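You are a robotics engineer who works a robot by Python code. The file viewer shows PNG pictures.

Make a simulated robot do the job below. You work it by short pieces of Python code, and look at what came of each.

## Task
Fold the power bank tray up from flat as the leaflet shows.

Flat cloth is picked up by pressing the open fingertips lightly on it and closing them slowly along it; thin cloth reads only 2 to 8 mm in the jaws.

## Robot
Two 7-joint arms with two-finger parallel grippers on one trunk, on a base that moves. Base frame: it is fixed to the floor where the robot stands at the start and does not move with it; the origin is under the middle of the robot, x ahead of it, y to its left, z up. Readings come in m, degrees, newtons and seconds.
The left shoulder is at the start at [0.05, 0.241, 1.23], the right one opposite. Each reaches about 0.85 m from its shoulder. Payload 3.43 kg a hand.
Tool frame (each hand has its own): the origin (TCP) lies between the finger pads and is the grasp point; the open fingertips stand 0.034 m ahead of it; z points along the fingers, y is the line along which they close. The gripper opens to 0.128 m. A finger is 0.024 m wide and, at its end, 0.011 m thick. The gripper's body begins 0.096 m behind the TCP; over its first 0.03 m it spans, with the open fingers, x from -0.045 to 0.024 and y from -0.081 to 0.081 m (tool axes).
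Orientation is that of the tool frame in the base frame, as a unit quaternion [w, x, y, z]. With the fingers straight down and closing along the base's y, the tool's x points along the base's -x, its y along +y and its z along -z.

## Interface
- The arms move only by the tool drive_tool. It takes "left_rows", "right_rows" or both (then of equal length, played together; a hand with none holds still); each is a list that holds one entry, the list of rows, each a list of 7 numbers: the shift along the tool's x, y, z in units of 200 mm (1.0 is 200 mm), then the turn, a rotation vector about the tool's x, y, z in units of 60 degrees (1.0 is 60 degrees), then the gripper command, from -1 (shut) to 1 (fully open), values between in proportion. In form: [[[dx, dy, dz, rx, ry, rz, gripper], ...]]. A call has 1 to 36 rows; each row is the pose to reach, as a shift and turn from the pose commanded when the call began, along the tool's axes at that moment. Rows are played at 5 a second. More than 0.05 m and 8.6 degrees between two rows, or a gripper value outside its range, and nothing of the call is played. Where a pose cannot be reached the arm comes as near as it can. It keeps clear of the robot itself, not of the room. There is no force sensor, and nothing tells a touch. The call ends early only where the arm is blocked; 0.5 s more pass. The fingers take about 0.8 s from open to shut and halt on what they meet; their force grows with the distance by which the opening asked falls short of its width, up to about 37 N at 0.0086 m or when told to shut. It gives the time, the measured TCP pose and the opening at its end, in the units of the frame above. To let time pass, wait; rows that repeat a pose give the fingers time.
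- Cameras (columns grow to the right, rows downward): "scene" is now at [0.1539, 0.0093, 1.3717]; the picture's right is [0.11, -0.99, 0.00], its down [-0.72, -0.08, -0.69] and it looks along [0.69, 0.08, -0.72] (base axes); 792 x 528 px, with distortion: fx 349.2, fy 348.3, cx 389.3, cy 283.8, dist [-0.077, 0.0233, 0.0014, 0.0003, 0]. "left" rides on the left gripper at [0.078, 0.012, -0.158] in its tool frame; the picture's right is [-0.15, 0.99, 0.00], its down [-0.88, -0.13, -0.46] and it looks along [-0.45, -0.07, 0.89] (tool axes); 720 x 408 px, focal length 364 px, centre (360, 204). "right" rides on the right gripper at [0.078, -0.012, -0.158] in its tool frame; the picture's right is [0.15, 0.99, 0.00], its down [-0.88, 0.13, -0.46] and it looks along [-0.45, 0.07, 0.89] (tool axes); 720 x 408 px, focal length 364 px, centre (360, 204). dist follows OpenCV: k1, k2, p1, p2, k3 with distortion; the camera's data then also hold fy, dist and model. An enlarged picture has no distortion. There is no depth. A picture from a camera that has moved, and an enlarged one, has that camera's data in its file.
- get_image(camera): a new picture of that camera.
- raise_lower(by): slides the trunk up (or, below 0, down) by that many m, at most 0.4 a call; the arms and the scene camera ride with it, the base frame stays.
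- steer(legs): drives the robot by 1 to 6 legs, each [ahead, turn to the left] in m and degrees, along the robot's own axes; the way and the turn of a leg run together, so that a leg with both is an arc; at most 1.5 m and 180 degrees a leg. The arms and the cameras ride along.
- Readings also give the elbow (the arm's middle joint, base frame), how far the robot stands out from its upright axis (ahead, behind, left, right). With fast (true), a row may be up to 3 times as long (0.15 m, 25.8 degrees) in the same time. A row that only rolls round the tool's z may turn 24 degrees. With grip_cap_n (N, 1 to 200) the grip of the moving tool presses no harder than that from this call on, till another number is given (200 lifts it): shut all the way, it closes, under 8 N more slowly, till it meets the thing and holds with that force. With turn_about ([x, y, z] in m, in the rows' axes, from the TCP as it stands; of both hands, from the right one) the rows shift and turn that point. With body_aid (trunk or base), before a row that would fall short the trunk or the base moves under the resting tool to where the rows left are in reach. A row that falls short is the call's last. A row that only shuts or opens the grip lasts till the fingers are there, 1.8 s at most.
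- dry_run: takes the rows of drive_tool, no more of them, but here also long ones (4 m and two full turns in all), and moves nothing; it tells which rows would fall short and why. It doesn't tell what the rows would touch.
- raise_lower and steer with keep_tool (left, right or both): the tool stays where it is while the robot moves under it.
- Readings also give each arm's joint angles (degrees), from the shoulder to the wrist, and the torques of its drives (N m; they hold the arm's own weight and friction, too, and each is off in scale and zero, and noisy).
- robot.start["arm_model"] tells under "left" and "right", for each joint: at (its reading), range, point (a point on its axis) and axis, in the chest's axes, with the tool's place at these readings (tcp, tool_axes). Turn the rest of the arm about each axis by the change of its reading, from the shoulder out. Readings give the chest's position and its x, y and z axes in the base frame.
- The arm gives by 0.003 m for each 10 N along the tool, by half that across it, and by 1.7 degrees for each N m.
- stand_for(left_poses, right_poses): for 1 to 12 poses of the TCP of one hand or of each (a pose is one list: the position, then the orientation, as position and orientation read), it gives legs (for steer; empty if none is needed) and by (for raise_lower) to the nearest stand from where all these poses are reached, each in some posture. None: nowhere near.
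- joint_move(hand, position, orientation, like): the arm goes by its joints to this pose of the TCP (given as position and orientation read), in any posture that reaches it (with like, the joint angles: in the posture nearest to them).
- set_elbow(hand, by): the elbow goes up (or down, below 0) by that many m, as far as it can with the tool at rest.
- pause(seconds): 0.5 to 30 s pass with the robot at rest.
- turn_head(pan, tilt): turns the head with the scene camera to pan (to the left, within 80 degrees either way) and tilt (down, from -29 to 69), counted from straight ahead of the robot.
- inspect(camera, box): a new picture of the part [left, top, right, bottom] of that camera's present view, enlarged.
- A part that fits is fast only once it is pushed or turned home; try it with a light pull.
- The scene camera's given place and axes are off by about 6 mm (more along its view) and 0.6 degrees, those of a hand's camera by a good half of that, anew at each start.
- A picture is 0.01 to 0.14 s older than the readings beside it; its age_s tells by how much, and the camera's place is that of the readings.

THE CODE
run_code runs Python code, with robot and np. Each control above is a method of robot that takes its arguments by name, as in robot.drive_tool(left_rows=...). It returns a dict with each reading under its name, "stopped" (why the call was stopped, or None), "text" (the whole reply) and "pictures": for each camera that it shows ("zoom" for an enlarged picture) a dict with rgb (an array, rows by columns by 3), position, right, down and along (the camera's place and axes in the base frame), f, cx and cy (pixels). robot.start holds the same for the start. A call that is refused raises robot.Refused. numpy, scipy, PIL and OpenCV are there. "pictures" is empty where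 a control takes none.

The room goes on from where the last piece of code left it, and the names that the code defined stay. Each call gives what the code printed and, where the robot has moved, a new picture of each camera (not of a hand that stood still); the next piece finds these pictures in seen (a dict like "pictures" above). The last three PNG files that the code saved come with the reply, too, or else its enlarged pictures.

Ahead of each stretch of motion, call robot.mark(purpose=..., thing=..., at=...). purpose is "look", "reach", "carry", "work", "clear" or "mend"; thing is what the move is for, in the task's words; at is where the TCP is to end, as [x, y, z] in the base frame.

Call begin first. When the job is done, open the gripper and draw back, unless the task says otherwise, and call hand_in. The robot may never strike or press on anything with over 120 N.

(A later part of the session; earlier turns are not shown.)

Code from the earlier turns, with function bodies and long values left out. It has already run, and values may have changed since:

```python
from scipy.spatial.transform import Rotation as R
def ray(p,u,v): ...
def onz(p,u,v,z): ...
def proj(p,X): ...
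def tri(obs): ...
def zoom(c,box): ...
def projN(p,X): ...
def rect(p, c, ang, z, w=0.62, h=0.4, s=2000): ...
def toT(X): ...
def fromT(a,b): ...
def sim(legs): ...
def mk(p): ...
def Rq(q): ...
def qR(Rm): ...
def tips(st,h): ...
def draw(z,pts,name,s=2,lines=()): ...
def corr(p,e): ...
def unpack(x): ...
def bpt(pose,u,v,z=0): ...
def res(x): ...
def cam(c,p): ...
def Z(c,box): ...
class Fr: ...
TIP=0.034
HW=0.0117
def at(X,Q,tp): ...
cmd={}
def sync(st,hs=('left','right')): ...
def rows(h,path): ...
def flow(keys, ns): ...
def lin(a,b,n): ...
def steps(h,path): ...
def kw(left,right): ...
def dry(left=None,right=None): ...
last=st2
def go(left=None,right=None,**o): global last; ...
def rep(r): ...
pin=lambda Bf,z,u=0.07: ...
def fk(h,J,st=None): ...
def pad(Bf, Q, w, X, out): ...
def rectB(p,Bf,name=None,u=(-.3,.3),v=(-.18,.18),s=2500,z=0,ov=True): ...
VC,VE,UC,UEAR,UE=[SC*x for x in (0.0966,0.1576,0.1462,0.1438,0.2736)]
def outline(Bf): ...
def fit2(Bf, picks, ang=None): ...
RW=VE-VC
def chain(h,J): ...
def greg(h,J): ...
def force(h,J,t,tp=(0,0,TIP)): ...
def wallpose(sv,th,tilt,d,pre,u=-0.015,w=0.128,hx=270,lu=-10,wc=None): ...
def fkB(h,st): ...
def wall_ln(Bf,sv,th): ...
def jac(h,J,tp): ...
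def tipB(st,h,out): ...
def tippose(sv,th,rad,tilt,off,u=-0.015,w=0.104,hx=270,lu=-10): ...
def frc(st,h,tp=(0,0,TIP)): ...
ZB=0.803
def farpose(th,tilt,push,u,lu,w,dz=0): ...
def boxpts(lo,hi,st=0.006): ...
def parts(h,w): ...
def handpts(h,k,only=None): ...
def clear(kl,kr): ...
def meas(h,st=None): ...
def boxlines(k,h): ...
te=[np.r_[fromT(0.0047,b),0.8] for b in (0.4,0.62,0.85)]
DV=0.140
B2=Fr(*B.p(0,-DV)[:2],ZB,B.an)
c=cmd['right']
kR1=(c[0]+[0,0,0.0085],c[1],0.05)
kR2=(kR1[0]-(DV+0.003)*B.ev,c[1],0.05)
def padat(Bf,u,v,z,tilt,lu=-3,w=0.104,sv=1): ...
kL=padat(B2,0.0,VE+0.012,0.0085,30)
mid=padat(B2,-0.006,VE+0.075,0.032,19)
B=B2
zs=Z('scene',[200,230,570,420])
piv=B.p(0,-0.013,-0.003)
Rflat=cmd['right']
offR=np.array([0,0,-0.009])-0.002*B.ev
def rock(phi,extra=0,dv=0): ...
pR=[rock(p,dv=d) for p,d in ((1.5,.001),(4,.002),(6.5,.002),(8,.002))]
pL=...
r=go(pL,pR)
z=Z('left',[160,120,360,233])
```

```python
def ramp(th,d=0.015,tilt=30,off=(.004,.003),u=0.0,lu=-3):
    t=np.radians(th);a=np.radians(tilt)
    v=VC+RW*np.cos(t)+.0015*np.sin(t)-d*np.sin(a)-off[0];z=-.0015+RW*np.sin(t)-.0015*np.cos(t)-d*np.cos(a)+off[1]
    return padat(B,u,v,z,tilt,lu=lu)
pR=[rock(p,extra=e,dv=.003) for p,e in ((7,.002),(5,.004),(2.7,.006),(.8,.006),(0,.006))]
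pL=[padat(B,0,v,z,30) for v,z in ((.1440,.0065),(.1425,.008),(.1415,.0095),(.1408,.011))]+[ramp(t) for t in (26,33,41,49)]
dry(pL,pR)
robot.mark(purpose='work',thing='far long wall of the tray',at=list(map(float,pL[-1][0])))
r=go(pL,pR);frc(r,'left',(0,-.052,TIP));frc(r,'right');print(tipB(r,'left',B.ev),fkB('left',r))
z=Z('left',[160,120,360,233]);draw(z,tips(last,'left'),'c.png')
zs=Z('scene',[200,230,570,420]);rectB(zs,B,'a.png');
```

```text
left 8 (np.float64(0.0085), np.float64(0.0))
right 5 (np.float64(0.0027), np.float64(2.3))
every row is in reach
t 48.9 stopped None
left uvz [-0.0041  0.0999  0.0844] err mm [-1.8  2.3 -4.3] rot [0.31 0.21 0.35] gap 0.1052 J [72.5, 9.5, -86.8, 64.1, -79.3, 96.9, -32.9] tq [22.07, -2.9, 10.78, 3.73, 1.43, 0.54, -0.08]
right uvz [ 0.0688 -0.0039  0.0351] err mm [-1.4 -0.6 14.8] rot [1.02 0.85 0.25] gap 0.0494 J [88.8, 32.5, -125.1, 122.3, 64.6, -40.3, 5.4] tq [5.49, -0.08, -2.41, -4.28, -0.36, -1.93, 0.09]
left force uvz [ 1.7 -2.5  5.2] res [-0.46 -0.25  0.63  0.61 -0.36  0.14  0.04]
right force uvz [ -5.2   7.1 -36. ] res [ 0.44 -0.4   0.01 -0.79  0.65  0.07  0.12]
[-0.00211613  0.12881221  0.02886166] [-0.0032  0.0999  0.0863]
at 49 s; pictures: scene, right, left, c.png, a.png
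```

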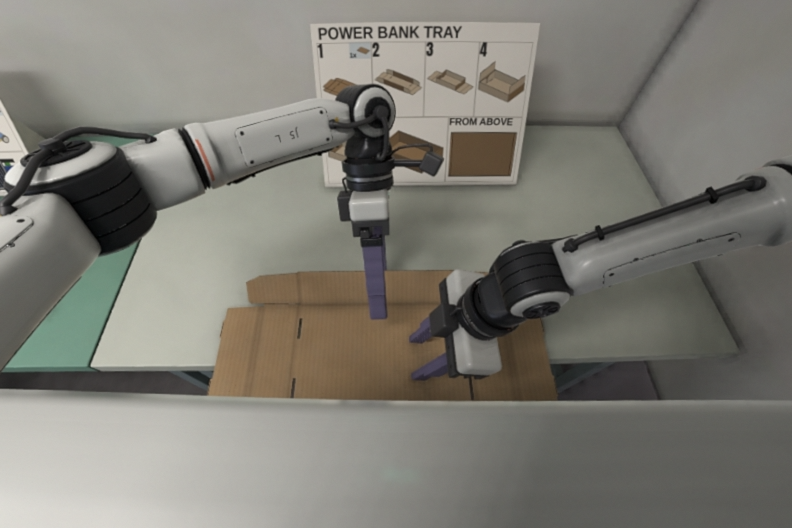

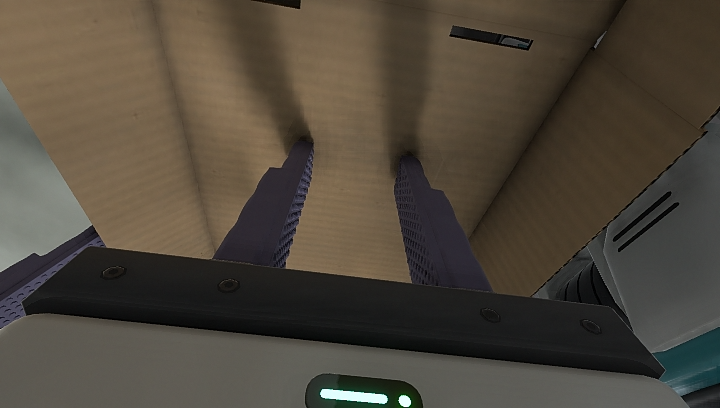

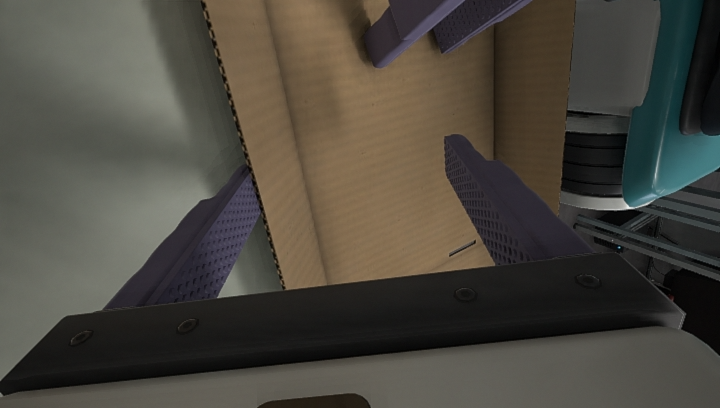

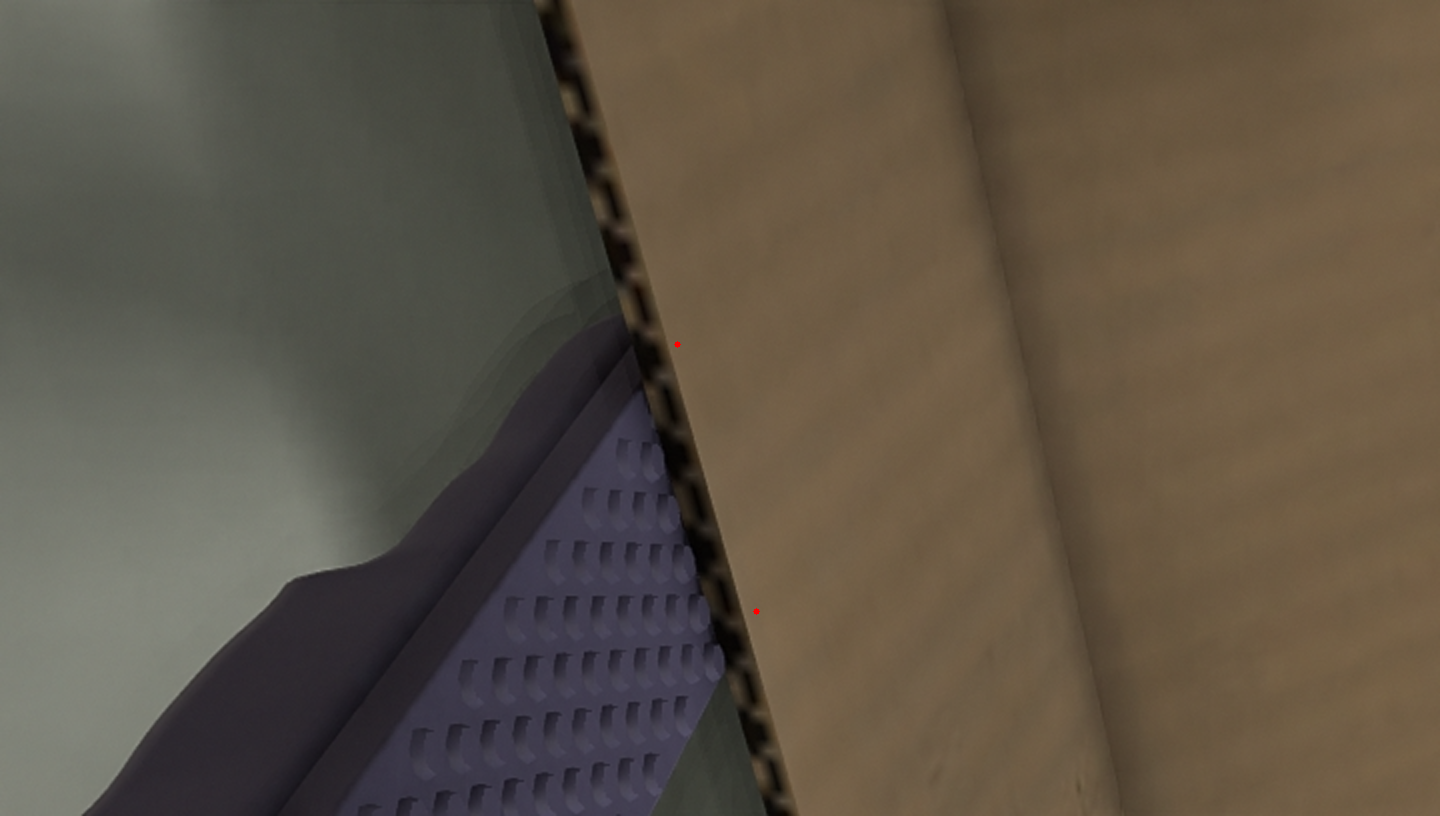

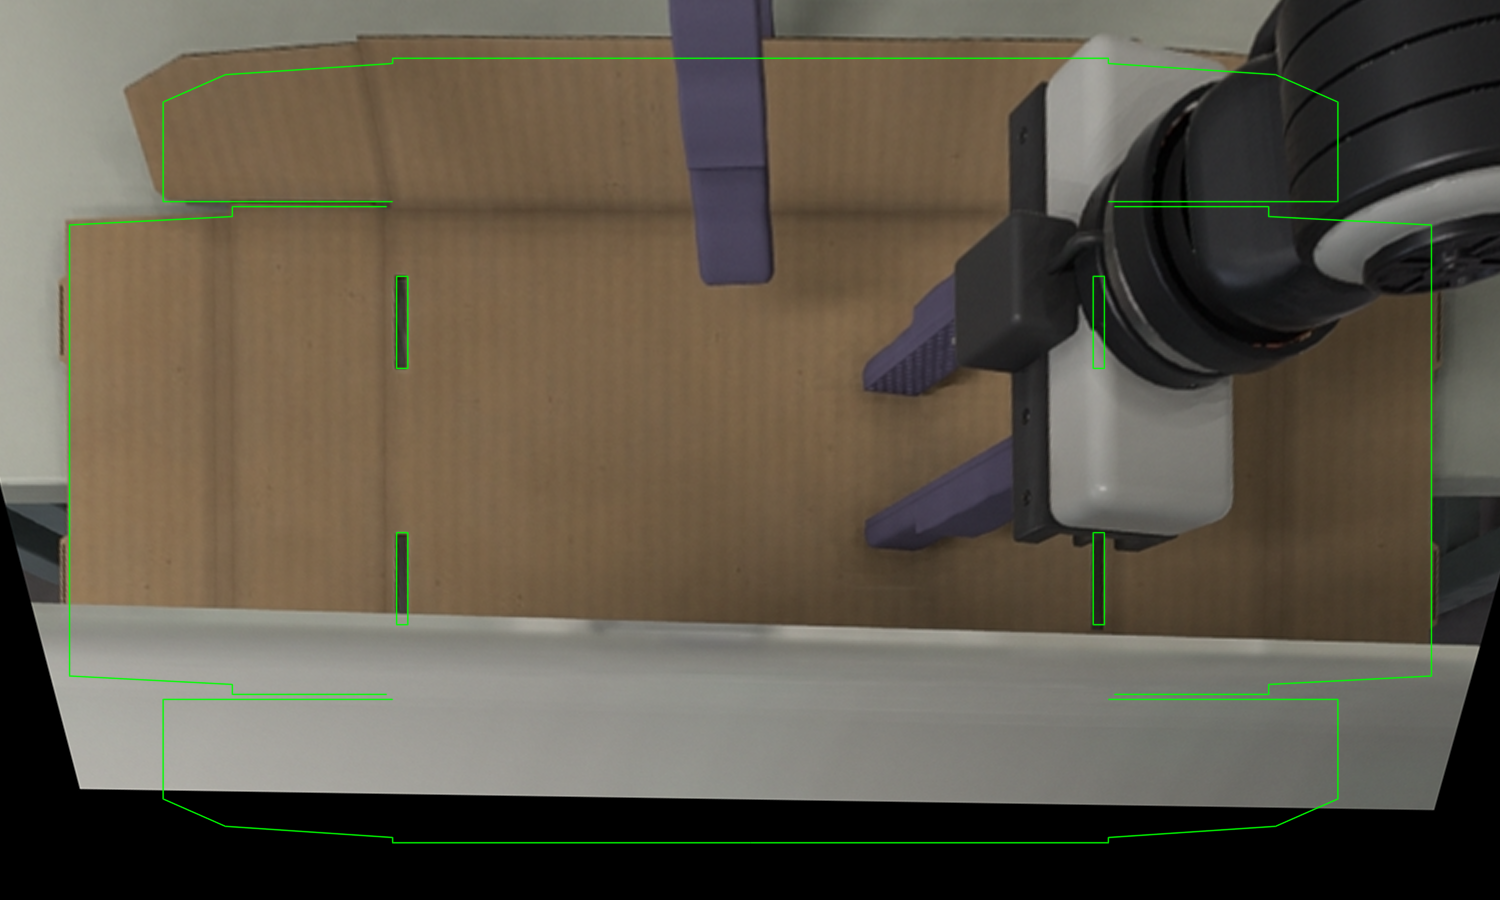

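```python
pL=[ramp(57,off=(.003,.003))]+[tippose(1,th,rad,ti,off,u=0.0,lu=lu) for th,rad,ti,off,lu in ((65,.047,28,(.003,.002),-4),(77,.048,25,(.003,.001),-7),(90,.049,21,(.003,0),-10),(103,.05,17,(.003,0),-13),(115,.05,14,(.002,-.001),-15),(125,.05,11,(.002,-.001),-17),(130,.05,10,(.002,-.0015),-18))]
back=[tippose(1,th,rad,10,(0,0),u=uu,lu=-18) for th,rad,uu in ((121,.052,0),(103,.054,0),(85,.058,-.002),(70,.066,-.008),(66,.08,-.02))]
print(min(clear(k,meas('right')) for k in pL+back));dry(pL+back)
robot.mark(purpose='work',thing='far long wall of the tray',at=list(map(float,pL[-1][0])))
r=go(left=pL);frc(r,'left',(0,-.052,TIP));print(tipB(r,'left',B.ev))
zs=Z('scene',[200,230,570,420]);draw(zs,[],'a.png',2,lines=[wall_ln(B,1,t) for t in (120,135)])
robot.mark(purpose='clear',thing='far long wall of the tray',at=list(map(float,back[-1][0])))
r=go(left=back)
zs=Z('scene',[200,230,570,420]);draw(zs,[],'b.png',2,lines=[wall_ln(B,1,t) for t in (73,)]);
pl=cam('left',seen['left']);draw(pl,[],'c.png',2,lines=[wall_ln(B,1,t)[3:7] for t in (63,73,83)]);
```

```text
(0.0495, 'f2', 'f2')
left 13 (np.float64(0.0191), np.float64(5.0))
every row is in reach
t 50.9 stopped None
left uvz [-0.012   0.0215  0.0769] err mm [-0.2  4.9  0.4] rot [ 1.18 -0.41  0.16] gap 0.1051 J [66.2, 33.9, -88.3, 113.0, -100.5, 70.5, -11.4] tq [11.18, -0.48, 5.41, 3.9, 1.22, -0.01, 0.05]
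right uvz [ 0.0684 -0.0034  0.0352] err mm [-1.9 -0.1 14.9] rot [0.12 0.9  0.31] gap 0.049 J [88.6, 32.1, -125.3, 121.1, 66.6, -39.6, 3.8] tq [4.38, -1.33, -3.89, -2.71, -0.15, -1.9, -0.08]
left force uvz [ 2.8 -4.3 -9.2] res [-0.51  0.02  0.27  0.39 -0.21  0.07  0.04]
[-2.10972438e-06  6.82873054e-02  3.71365261e-02]
t 52.9 stopped None
left uvz [-0.0316  0.0833  0.1126] err mm [ 0.2  0.  -0.2] rot [ 0.02 -0.15 -0.12] gap 0.1041 J [70.9, 34.2, -83.4, 102.7, -90.2, 75.9, -22.8] tq [17.3, -0.1, 9.72, 1.98, 0.1, -0.3, -0.02]
right uvz [ 0.0684 -0.0034  0.0352] err mm [-1.9 -0.1 14.9] rot [0.11 0.92 0.25] gap 0.0492 J [88.6, 32.0, -125.3, 121.0, 66.8, -39.5, 3.7] tq [3.5, -0.78, -3.54, -2.34, -0.24, -1.92, -0.05]
at 53 s; pictures: scene, left, a.png, b.png, c.png
```

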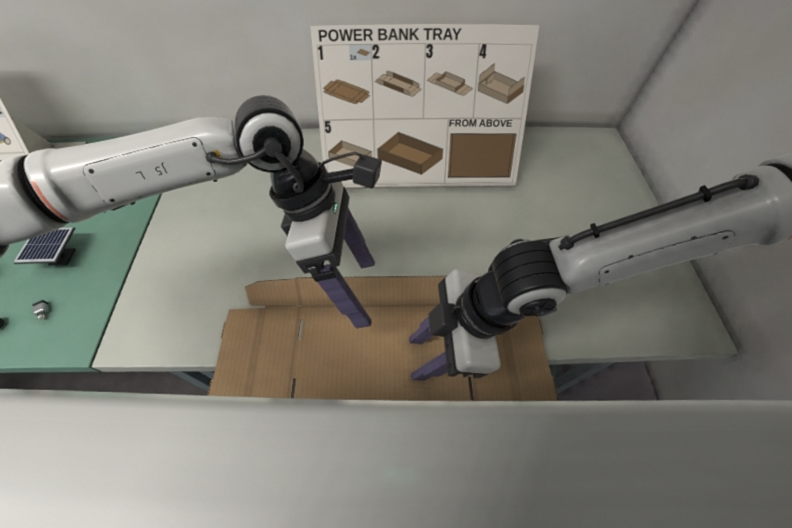

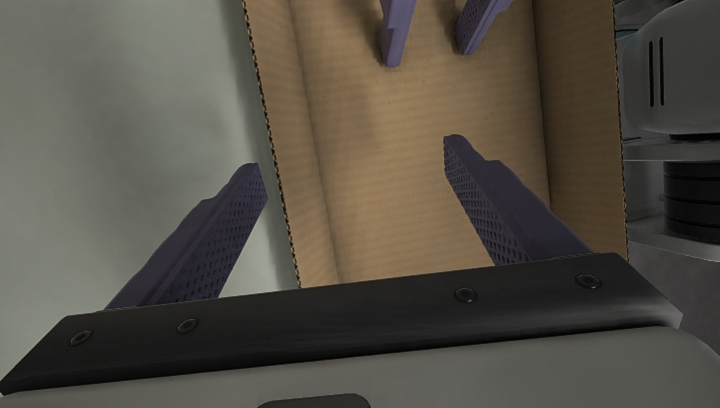

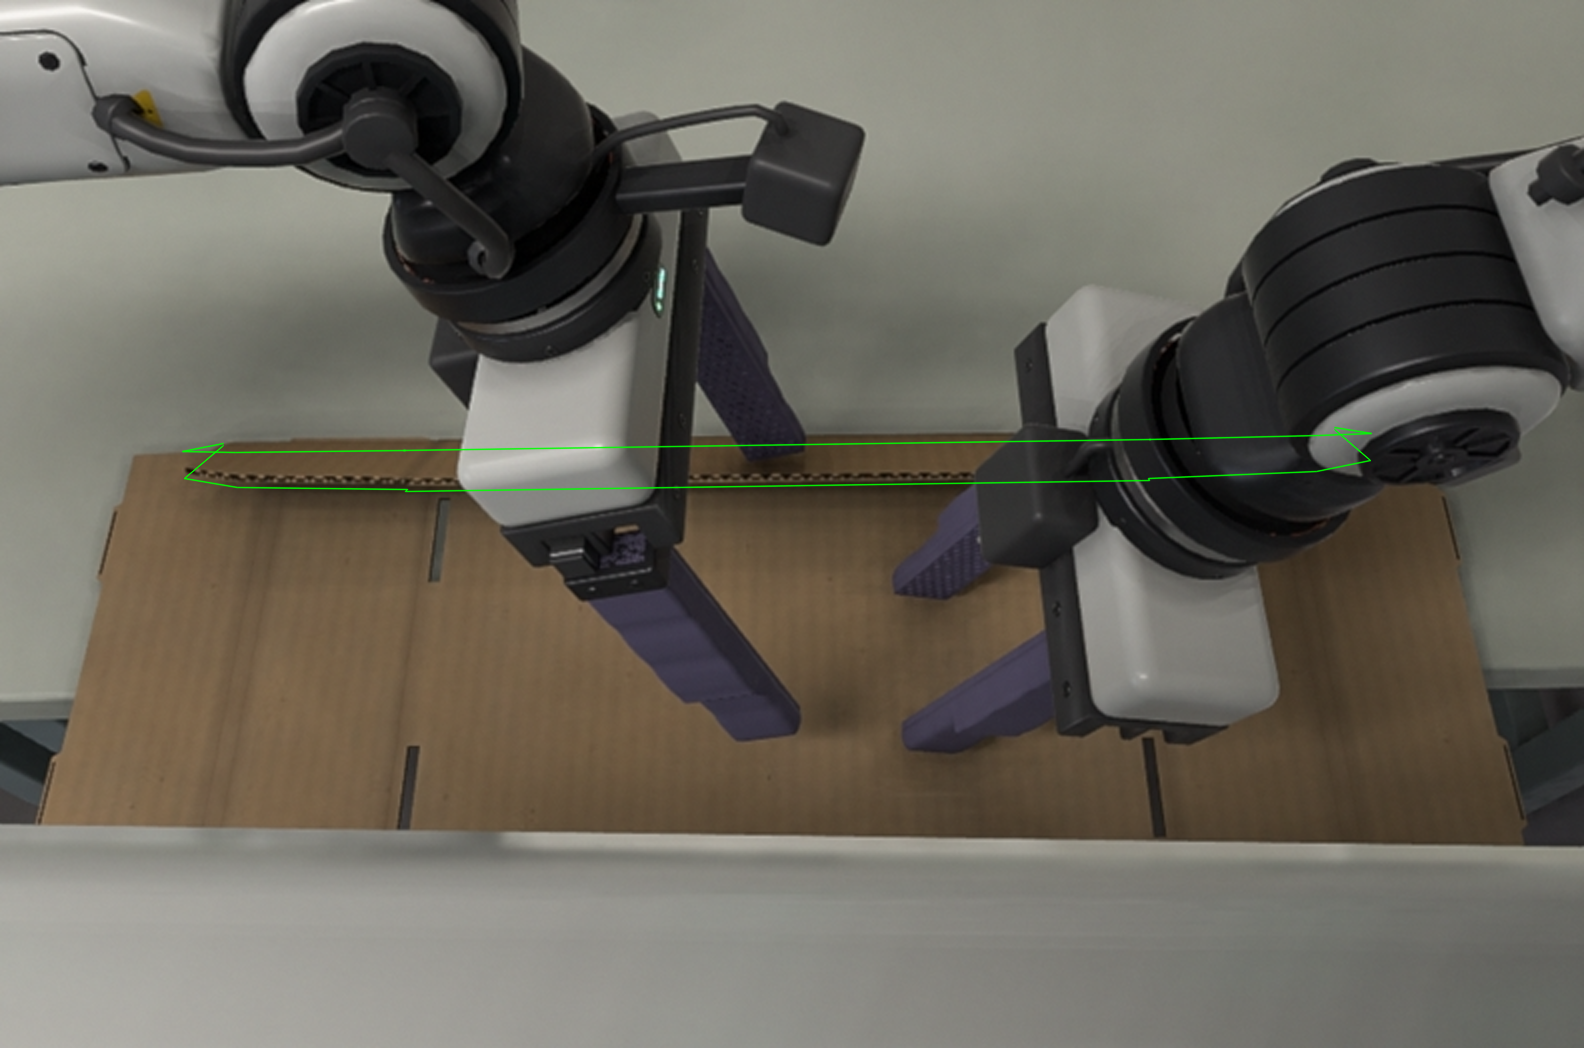

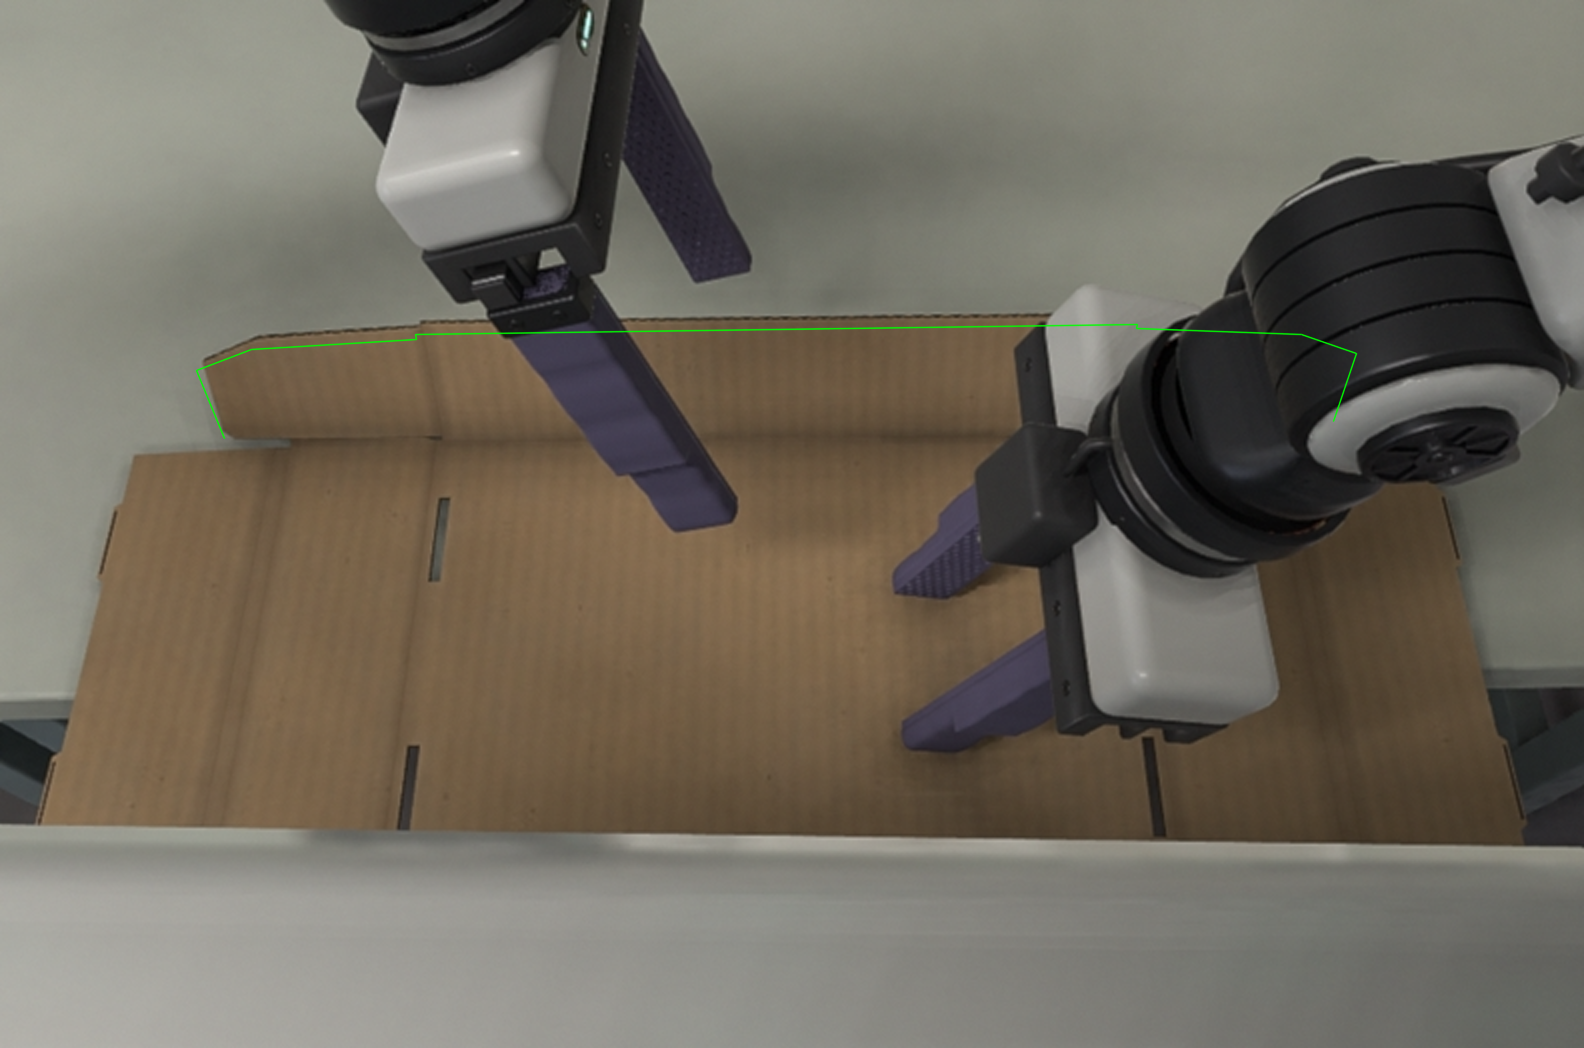

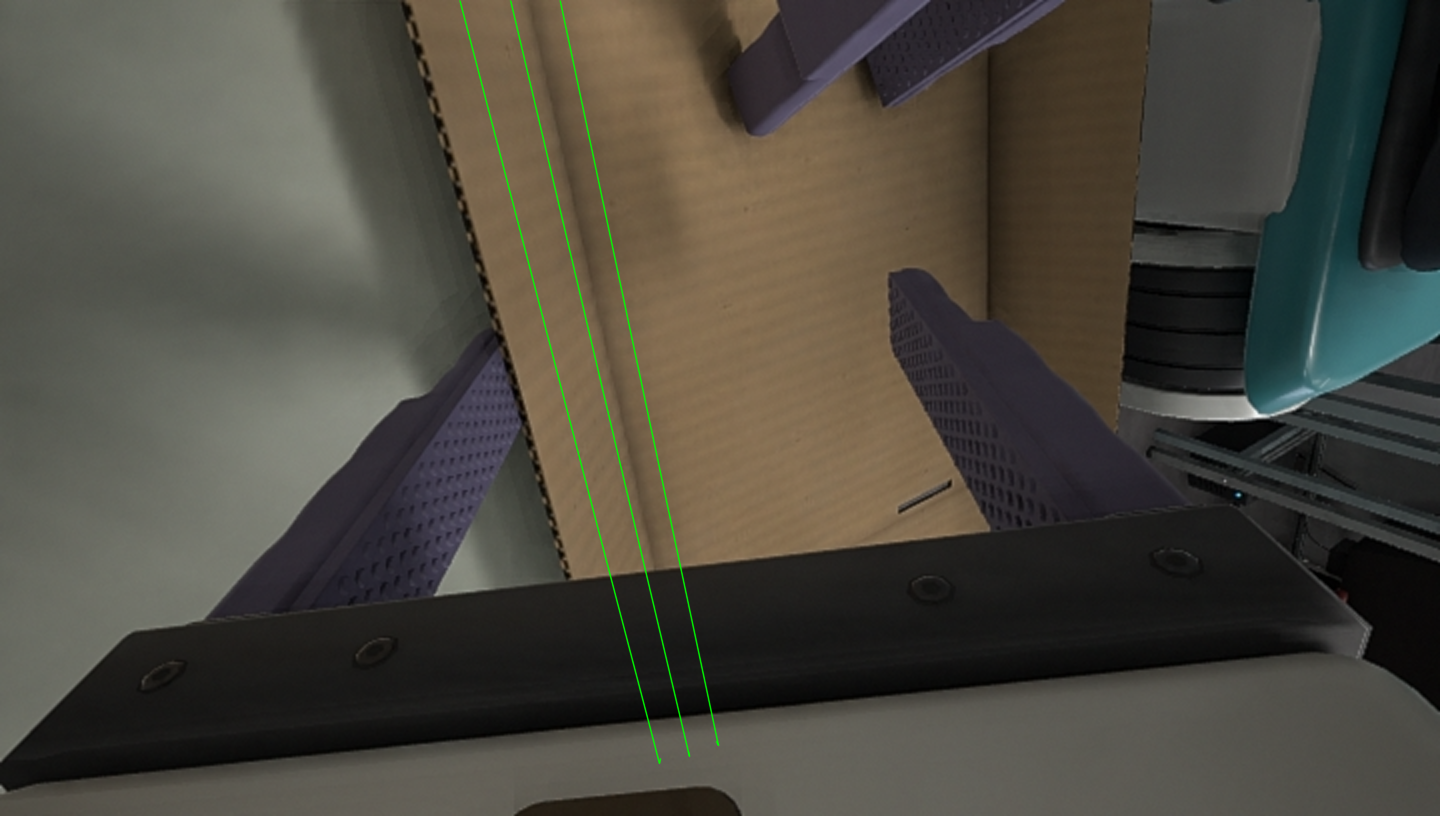

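```python
def pic(c): return cam(c,robot.get_image(camera=c)['pictures'][c])
pl=pic('left');pr=pic('right')
cr=lambda sv:[B.p(-.14,sv*VC),B.p(.14,sv*VC)]
draw(pl,[],'a.png',2,lines=[wall_ln(B,sv,t)[3:7] for t in (60,70,80) for sv in (1,-1)]+[cr(1),cr(-1)])
draw(pr,[],'b.png',2,lines=[wall_ln(B,sv,t)[3:7] for t in (60,70,80) for sv in (1,-1)]+[cr(1),cr(-1)]);
```

```text
at 53 s; pictures: a.png, b.png
```

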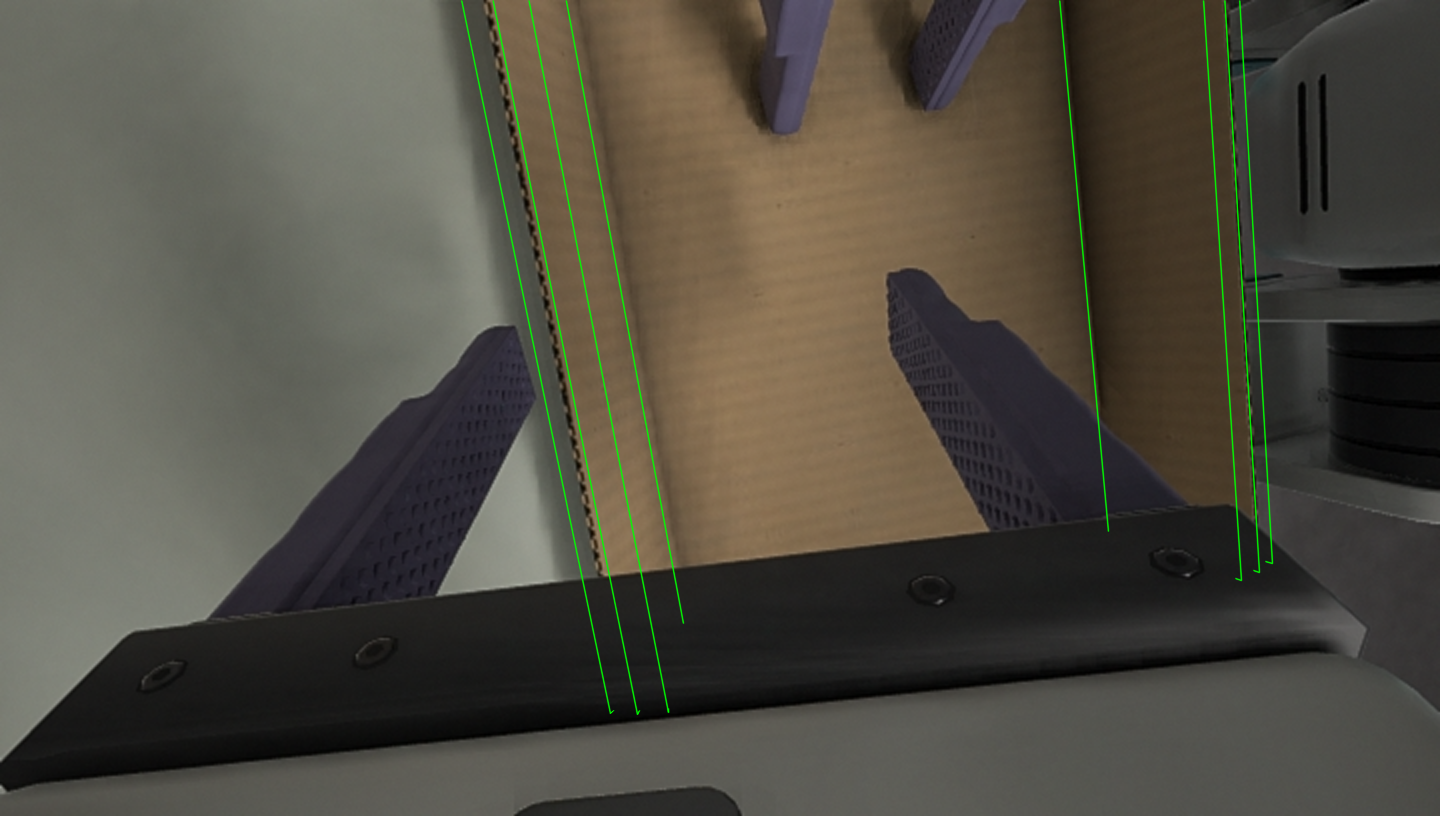

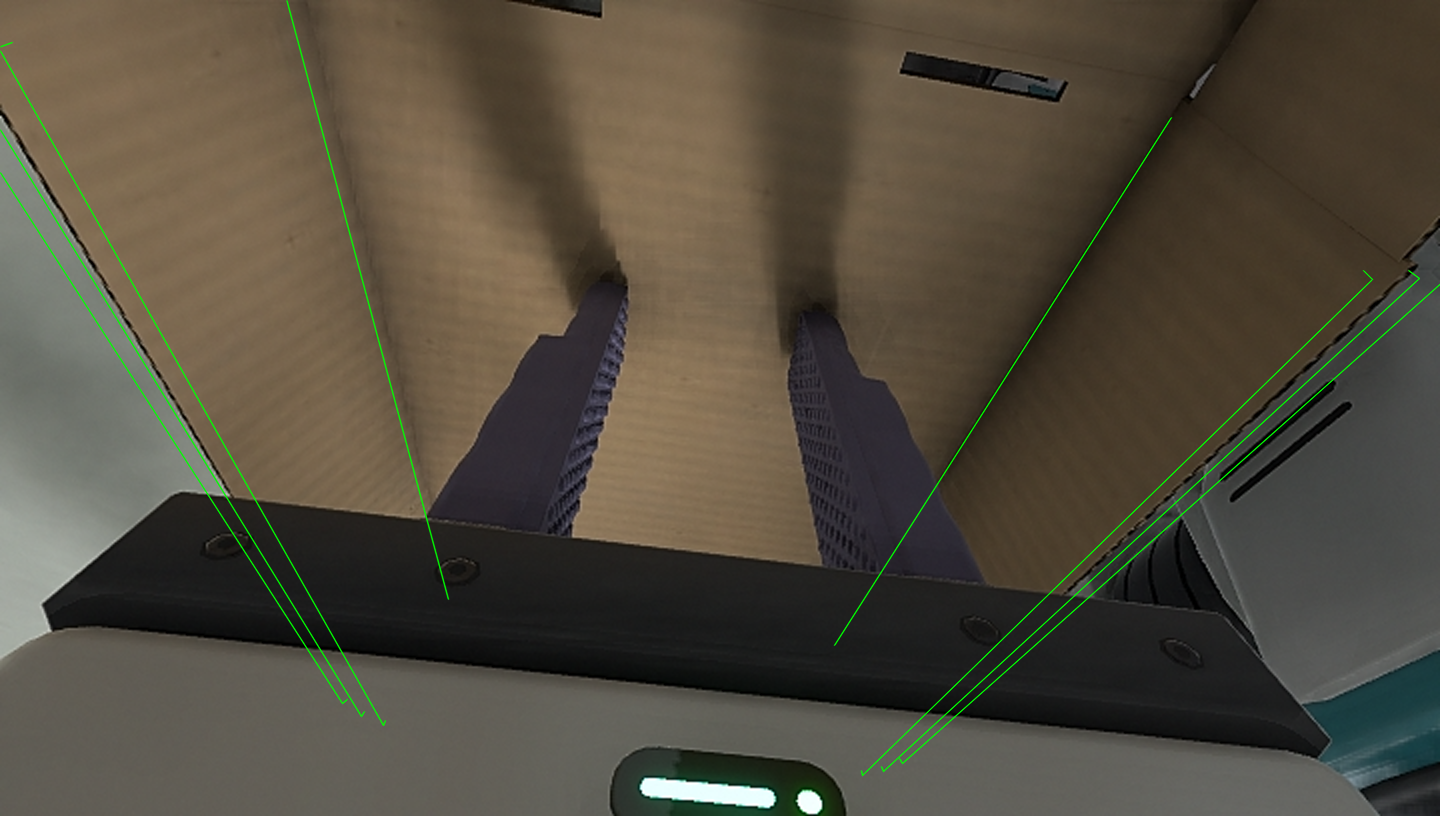

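```python
B3=Fr(*B.p(0,0.115)[:2],ZB,B.an)
def earpt(Bf,su,sv,psi,rho,h,thw=71):
    a=np.radians(thw);p=np.radians(psi)
    hd=np.array([0,sv*np.cos(a),np.sin(a)]);n=np.array([0,-sv*np.sin(a),np.cos(a)]);U=np.array([su,0,0.])
    e=np.cos(p)*U+np.sin(p)*n;m=np.sin(p)*U-np.cos(p)*n
    return np.array([su*UEAR,sv*VC,-.0015])+rho*e+h*hd,m
def ear_ln(Bf,su,sv,psi,thw=71):
    return [Bf.p(*earpt(Bf,su,sv,psi,r_,h_,thw)[0]) for r_,h_ in ((0,.003),(.092,.003),(.092,.043),(.067,.054),(0,.0585),(0,.003))]
def earpose(Bf,su,sv,psi,gap=0,rho=0.06,h=0.024,dz=0,lean=8,hx=270):
    X,m=earpt(Bf,su,sv,psi,rho,h);mh=m.copy();mh[2]=0;mh/=np.linalg.norm(mh)
    X=X+mh*(0.0015+0.012*abs(mh[0])+0.011*abs(mh[1])+gap)+[0,0,dz]
    Q=Bf.q(hx,lu=su*lean);return (at(Bf.p(*X),Q,[0,0,TIP]),Q,0.0)
def tp(Bf,u,v,z,lu=0,lv=0,w=0.0,hx=270):
    Q=Bf.q(hx,lu=lu,lv=lv);return (at(Bf.p(u,v,z),Q,[0,0,TIP]),Q,w)
c=cmd['right'];kR1=(c[0]+[0,0,0.005]+0.004*B.ev,c[1],0.05);kR2=(kR1[0]+0.113*B.ev,c[1],0.05)
pR=flow([c,kR1,kR2],[2,9])
e0=earpose(B3,-1,1,0,gap=0.018)
pL=flow([cmd['left'],tp(B3,-0.14,0.10,0.088,-12,4,0.02),earpose(B3,-1,1,0,gap=0.022,dz=0.04),e0],[7,4,3])
print([B3.inv(k[0]+k[1].apply([0,0,TIP])).round(3).tolist() for k in pL]);print([round(B3.inv(k[0])[1]-B3.inv(kR2[0])[1],3) for k in pR])
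dry(pL,pR)
```

```text
[[-0.031, -0.026, 0.082], [-0.045, -0.008, 0.083], [-0.062, 0.013, 0.084], [-0.082, 0.037, 0.085], [-0.102, 0.061, 0.086], [-0.122, 0.082, 0.087], [-0.14, 0.1, 0.088], [-0.158, 0.111, 0.084], [-0.177, 0.123, 0.077], [-0.193, 0.132, 0.069], [-0.203, 0.138, 0.061], [-0.203, 0.137, 0.047], [-0.203, 0.136, 0.032], [-0.203, 0.134, 0.021]]
[np.float64(-0.115), np.float64(-0.113), np.float64(-0.104), np.float64(-0.092), np.float64(-0.078), np.float64(-0.062), np.float64(-0.047), np.float64(-0.031), np.float64(-0.018), np.float64(-0.007), np.float64(0.0)]
left 14 (np.float64(0.0304), np.float64(1.7))
right 11 (np.float64(0.0158), np.float64(0.0))
every row is in reach
at 53 s; pictures: scene
```

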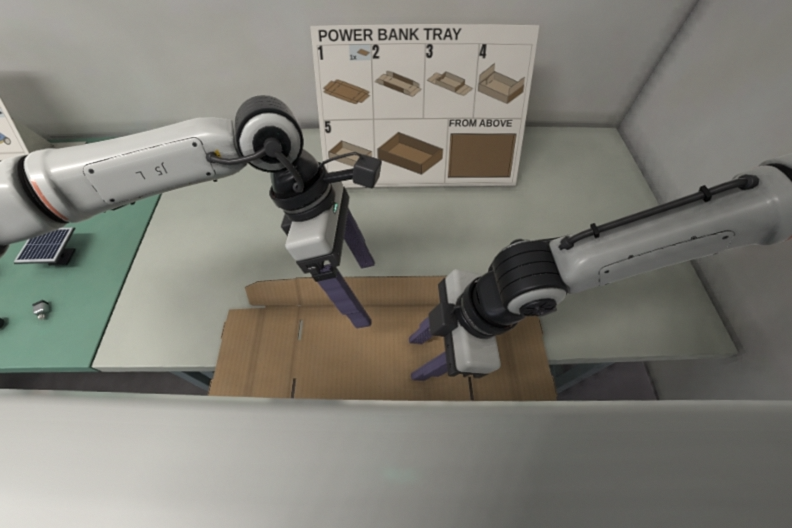

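```python
e0=earpose(B3,-1,1,0,gap=0.023)
pL=flow([cmd['left'],tp(B3,-0.14,0.10,0.088,-12,4,0.0),earpose(B3,-1,1,0,gap=0.027,dz=0.04),e0],[7,4,3]);pL=[(k[0],k[1],0.0) for k in pL]
robot.mark(purpose='carry',thing='tray, back onto the bench; left hand to the far left ear',at=list(map(float,pR[-1][0])))
B=B3
r=go(pL,pR);frc(r,'right')
zs=Z('scene',[200,200,570,410]);rectB(zs,B,'a.png');
```

```text
t 56.1 stopped None
left uvz [-0.2077  0.1389  0.0533] err mm [ 0.2 -0.6 -1.6] rot [ 0.17 -0.33 -0.13] gap 0.0 J [71.4, 35.5, -84.0, 66.5, -94.8, 75.2, -58.6] tq [21.19, 0.94, 8.79, 1.15, -0.05, -0.24, -0.12]
right uvz [ 0.0665 -0.0043  0.0363] err mm [-3.7 -3.  11. ] rot [0.   0.84 0.17] gap 0.0495 J [88.4, 27.2, -120.1, 97.2, 95.2, -40.6, -27.7] tq [8.47, 0.19, 0.01, -3.54, -1.51, -0.42, 0.02]
right force uvz [ -3.1   8.8 -26.6] res [ 0.02 -0.71  0.2  -0.74  0.27 -0.24  0.05]
at 56 s; pictures: scene, right, left, a.png
```

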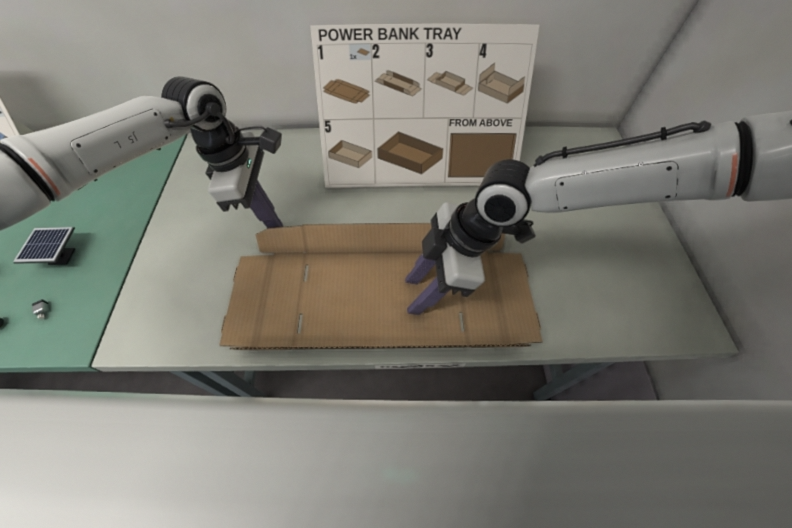

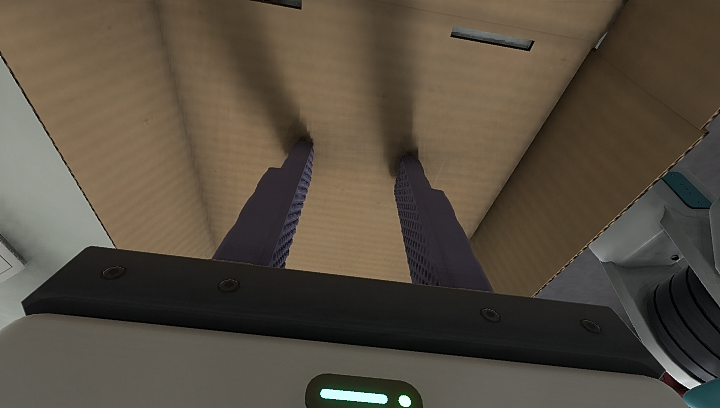

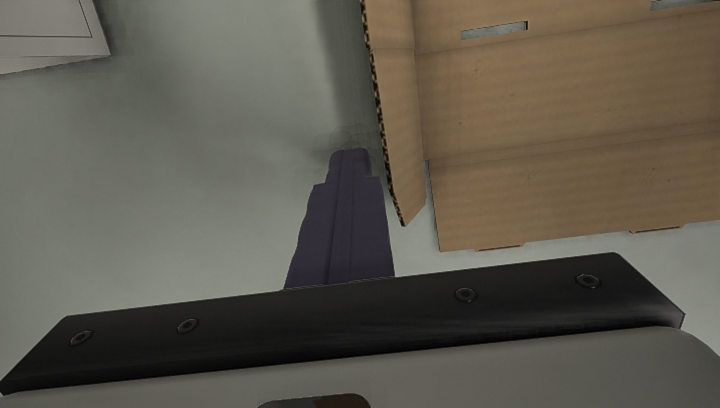

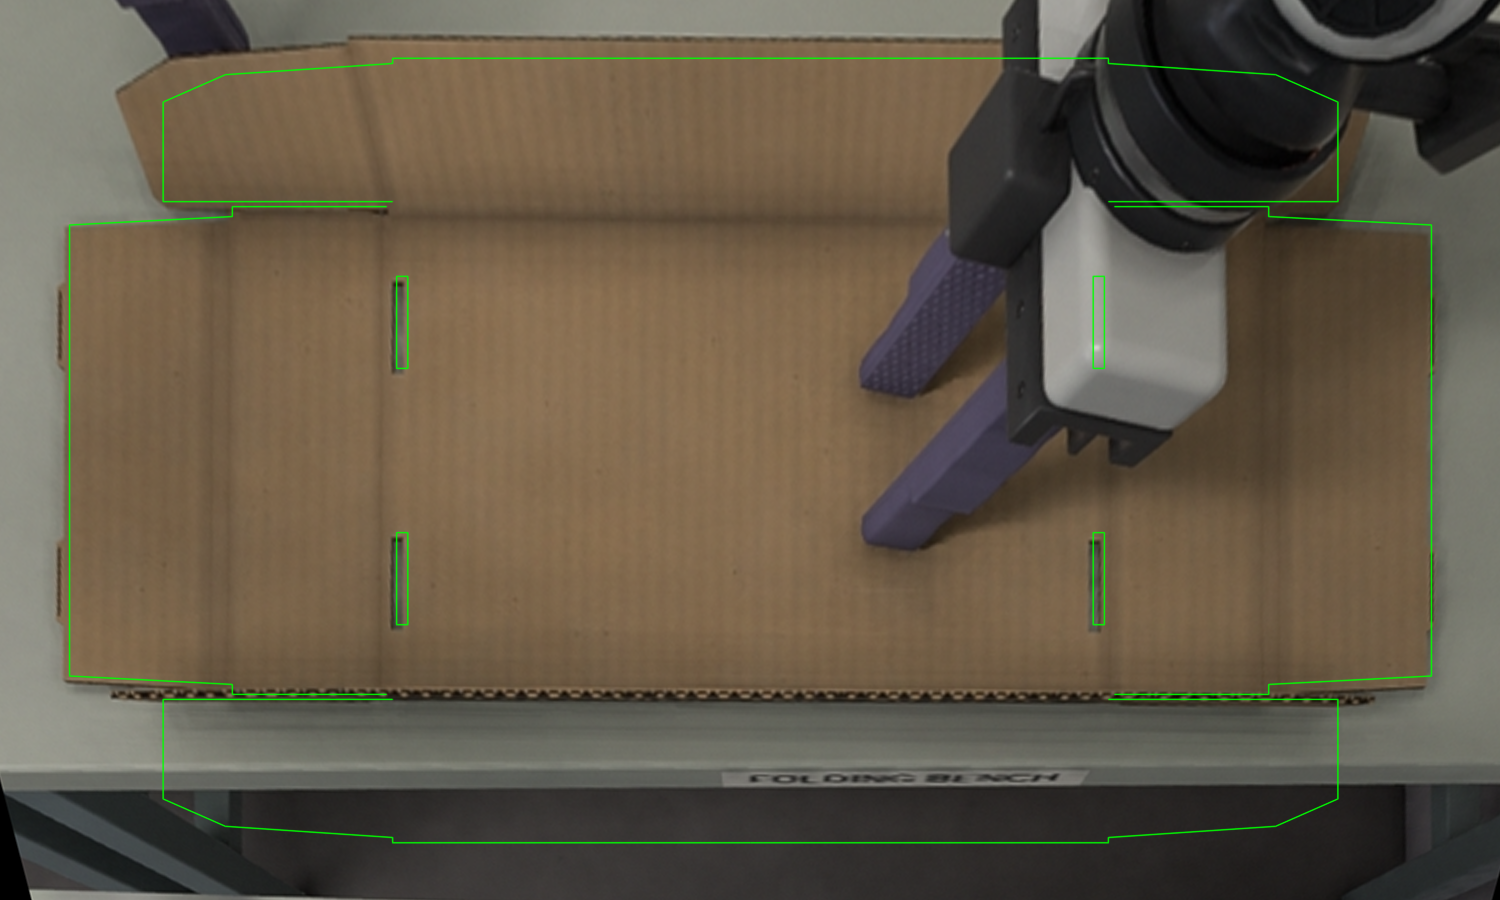

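```python
B=fit2(B,[(-.2736,-.0906,65,680),(-.2736,.0906,65,227),(.2736,-.0906,1424,686),(.14,-.0515,1094,585),(-.14,-.0515,397,582),(-.14,.0515,397,327)])
pL=[earpose(B,-1,1,0,gap=.008)]+[earpose(B,-1,1,p,gap=g) for p,g in ((10,.004),(27,.003),(45,.002),(63,.001),(81,0),(97,0),(110,0),(116,0))]
robot.mark(purpose='work',thing='far left ear',at=list(map(float,pL[-1][0])))
r=go(left=pL)
zs=Z('scene',[200,200,570,410]);draw(zs,[],'a.png',2,lines=[ear_ln(B,-1,1,116)])
draw(pic('left'),[],'b.png',2,lines=[ear_ln(B,-1,1,116)])
p2=flow([cmd['left'],tp(B,-0.195,0.015,0.055,-8),tp(B,-0.208,-0.085,0.078,-8),earpose(B,-1,-1,0,gap=.027,dz=0.045),earpose(B,-1,-1,0,gap=0.022)],[4,4,2,3])
dry(p2);print([B.inv(k[0]+k[1].apply([0,0,TIP])).round(3).tolist() for k in p2])
```

```text
shift [-1.8 -2.5] turn -0.25 res [[-0.6, 0.5], [0.2, -0.3], [0.6, 0.5], [-0.3, -0.4], [-0.2, -0.4], [0.3, 0.2]]
t 58.1 stopped None
left uvz [-0.1383  0.0458  0.0721] err mm [-1.3 -0.1 -0.3] rot [ 0.08  0.01 -0.14] gap 0.0 J [70.9, 40.7, -86.5, 95.2, -100.6, 75.9, -34.5] tq [19.05, 0.66, 9.89, 1.85, 0.07, -0.36, 0.0]
right uvz [ 0.0682 -0.0014  0.0363] err mm [-3.8 -3.  11. ] rot [-0.    0.84  0.17] gap 0.0495 J [88.1, 27.1, -120.2, 97.0, 95.1, -40.4, -27.7] tq [8.08, 0.99, -0.36, -3.19, -1.45, -0.42, 0.03]
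left 13 (np.float64(0.0337), np.float64(0.0))
every row is in reach
[[-0.144, 0.042, 0.041], [-0.162, 0.035, 0.045], [-0.181, 0.026, 0.05], [-0.195, 0.015, 0.055], [-0.199, -0.007, 0.061], [-0.203, -0.032, 0.068], [-0.206, -0.058, 0.074], [-0.208, -0.085, 0.078], [-0.206, -0.118, 0.073], [-0.203, -0.143, 0.066], [-0.203, -0.142, 0.051], [-0.203, -0.14, 0.033], [-0.203, -0.138, 0.021]]
at 58 s; pictures: scene, left, a.png, b.png
```

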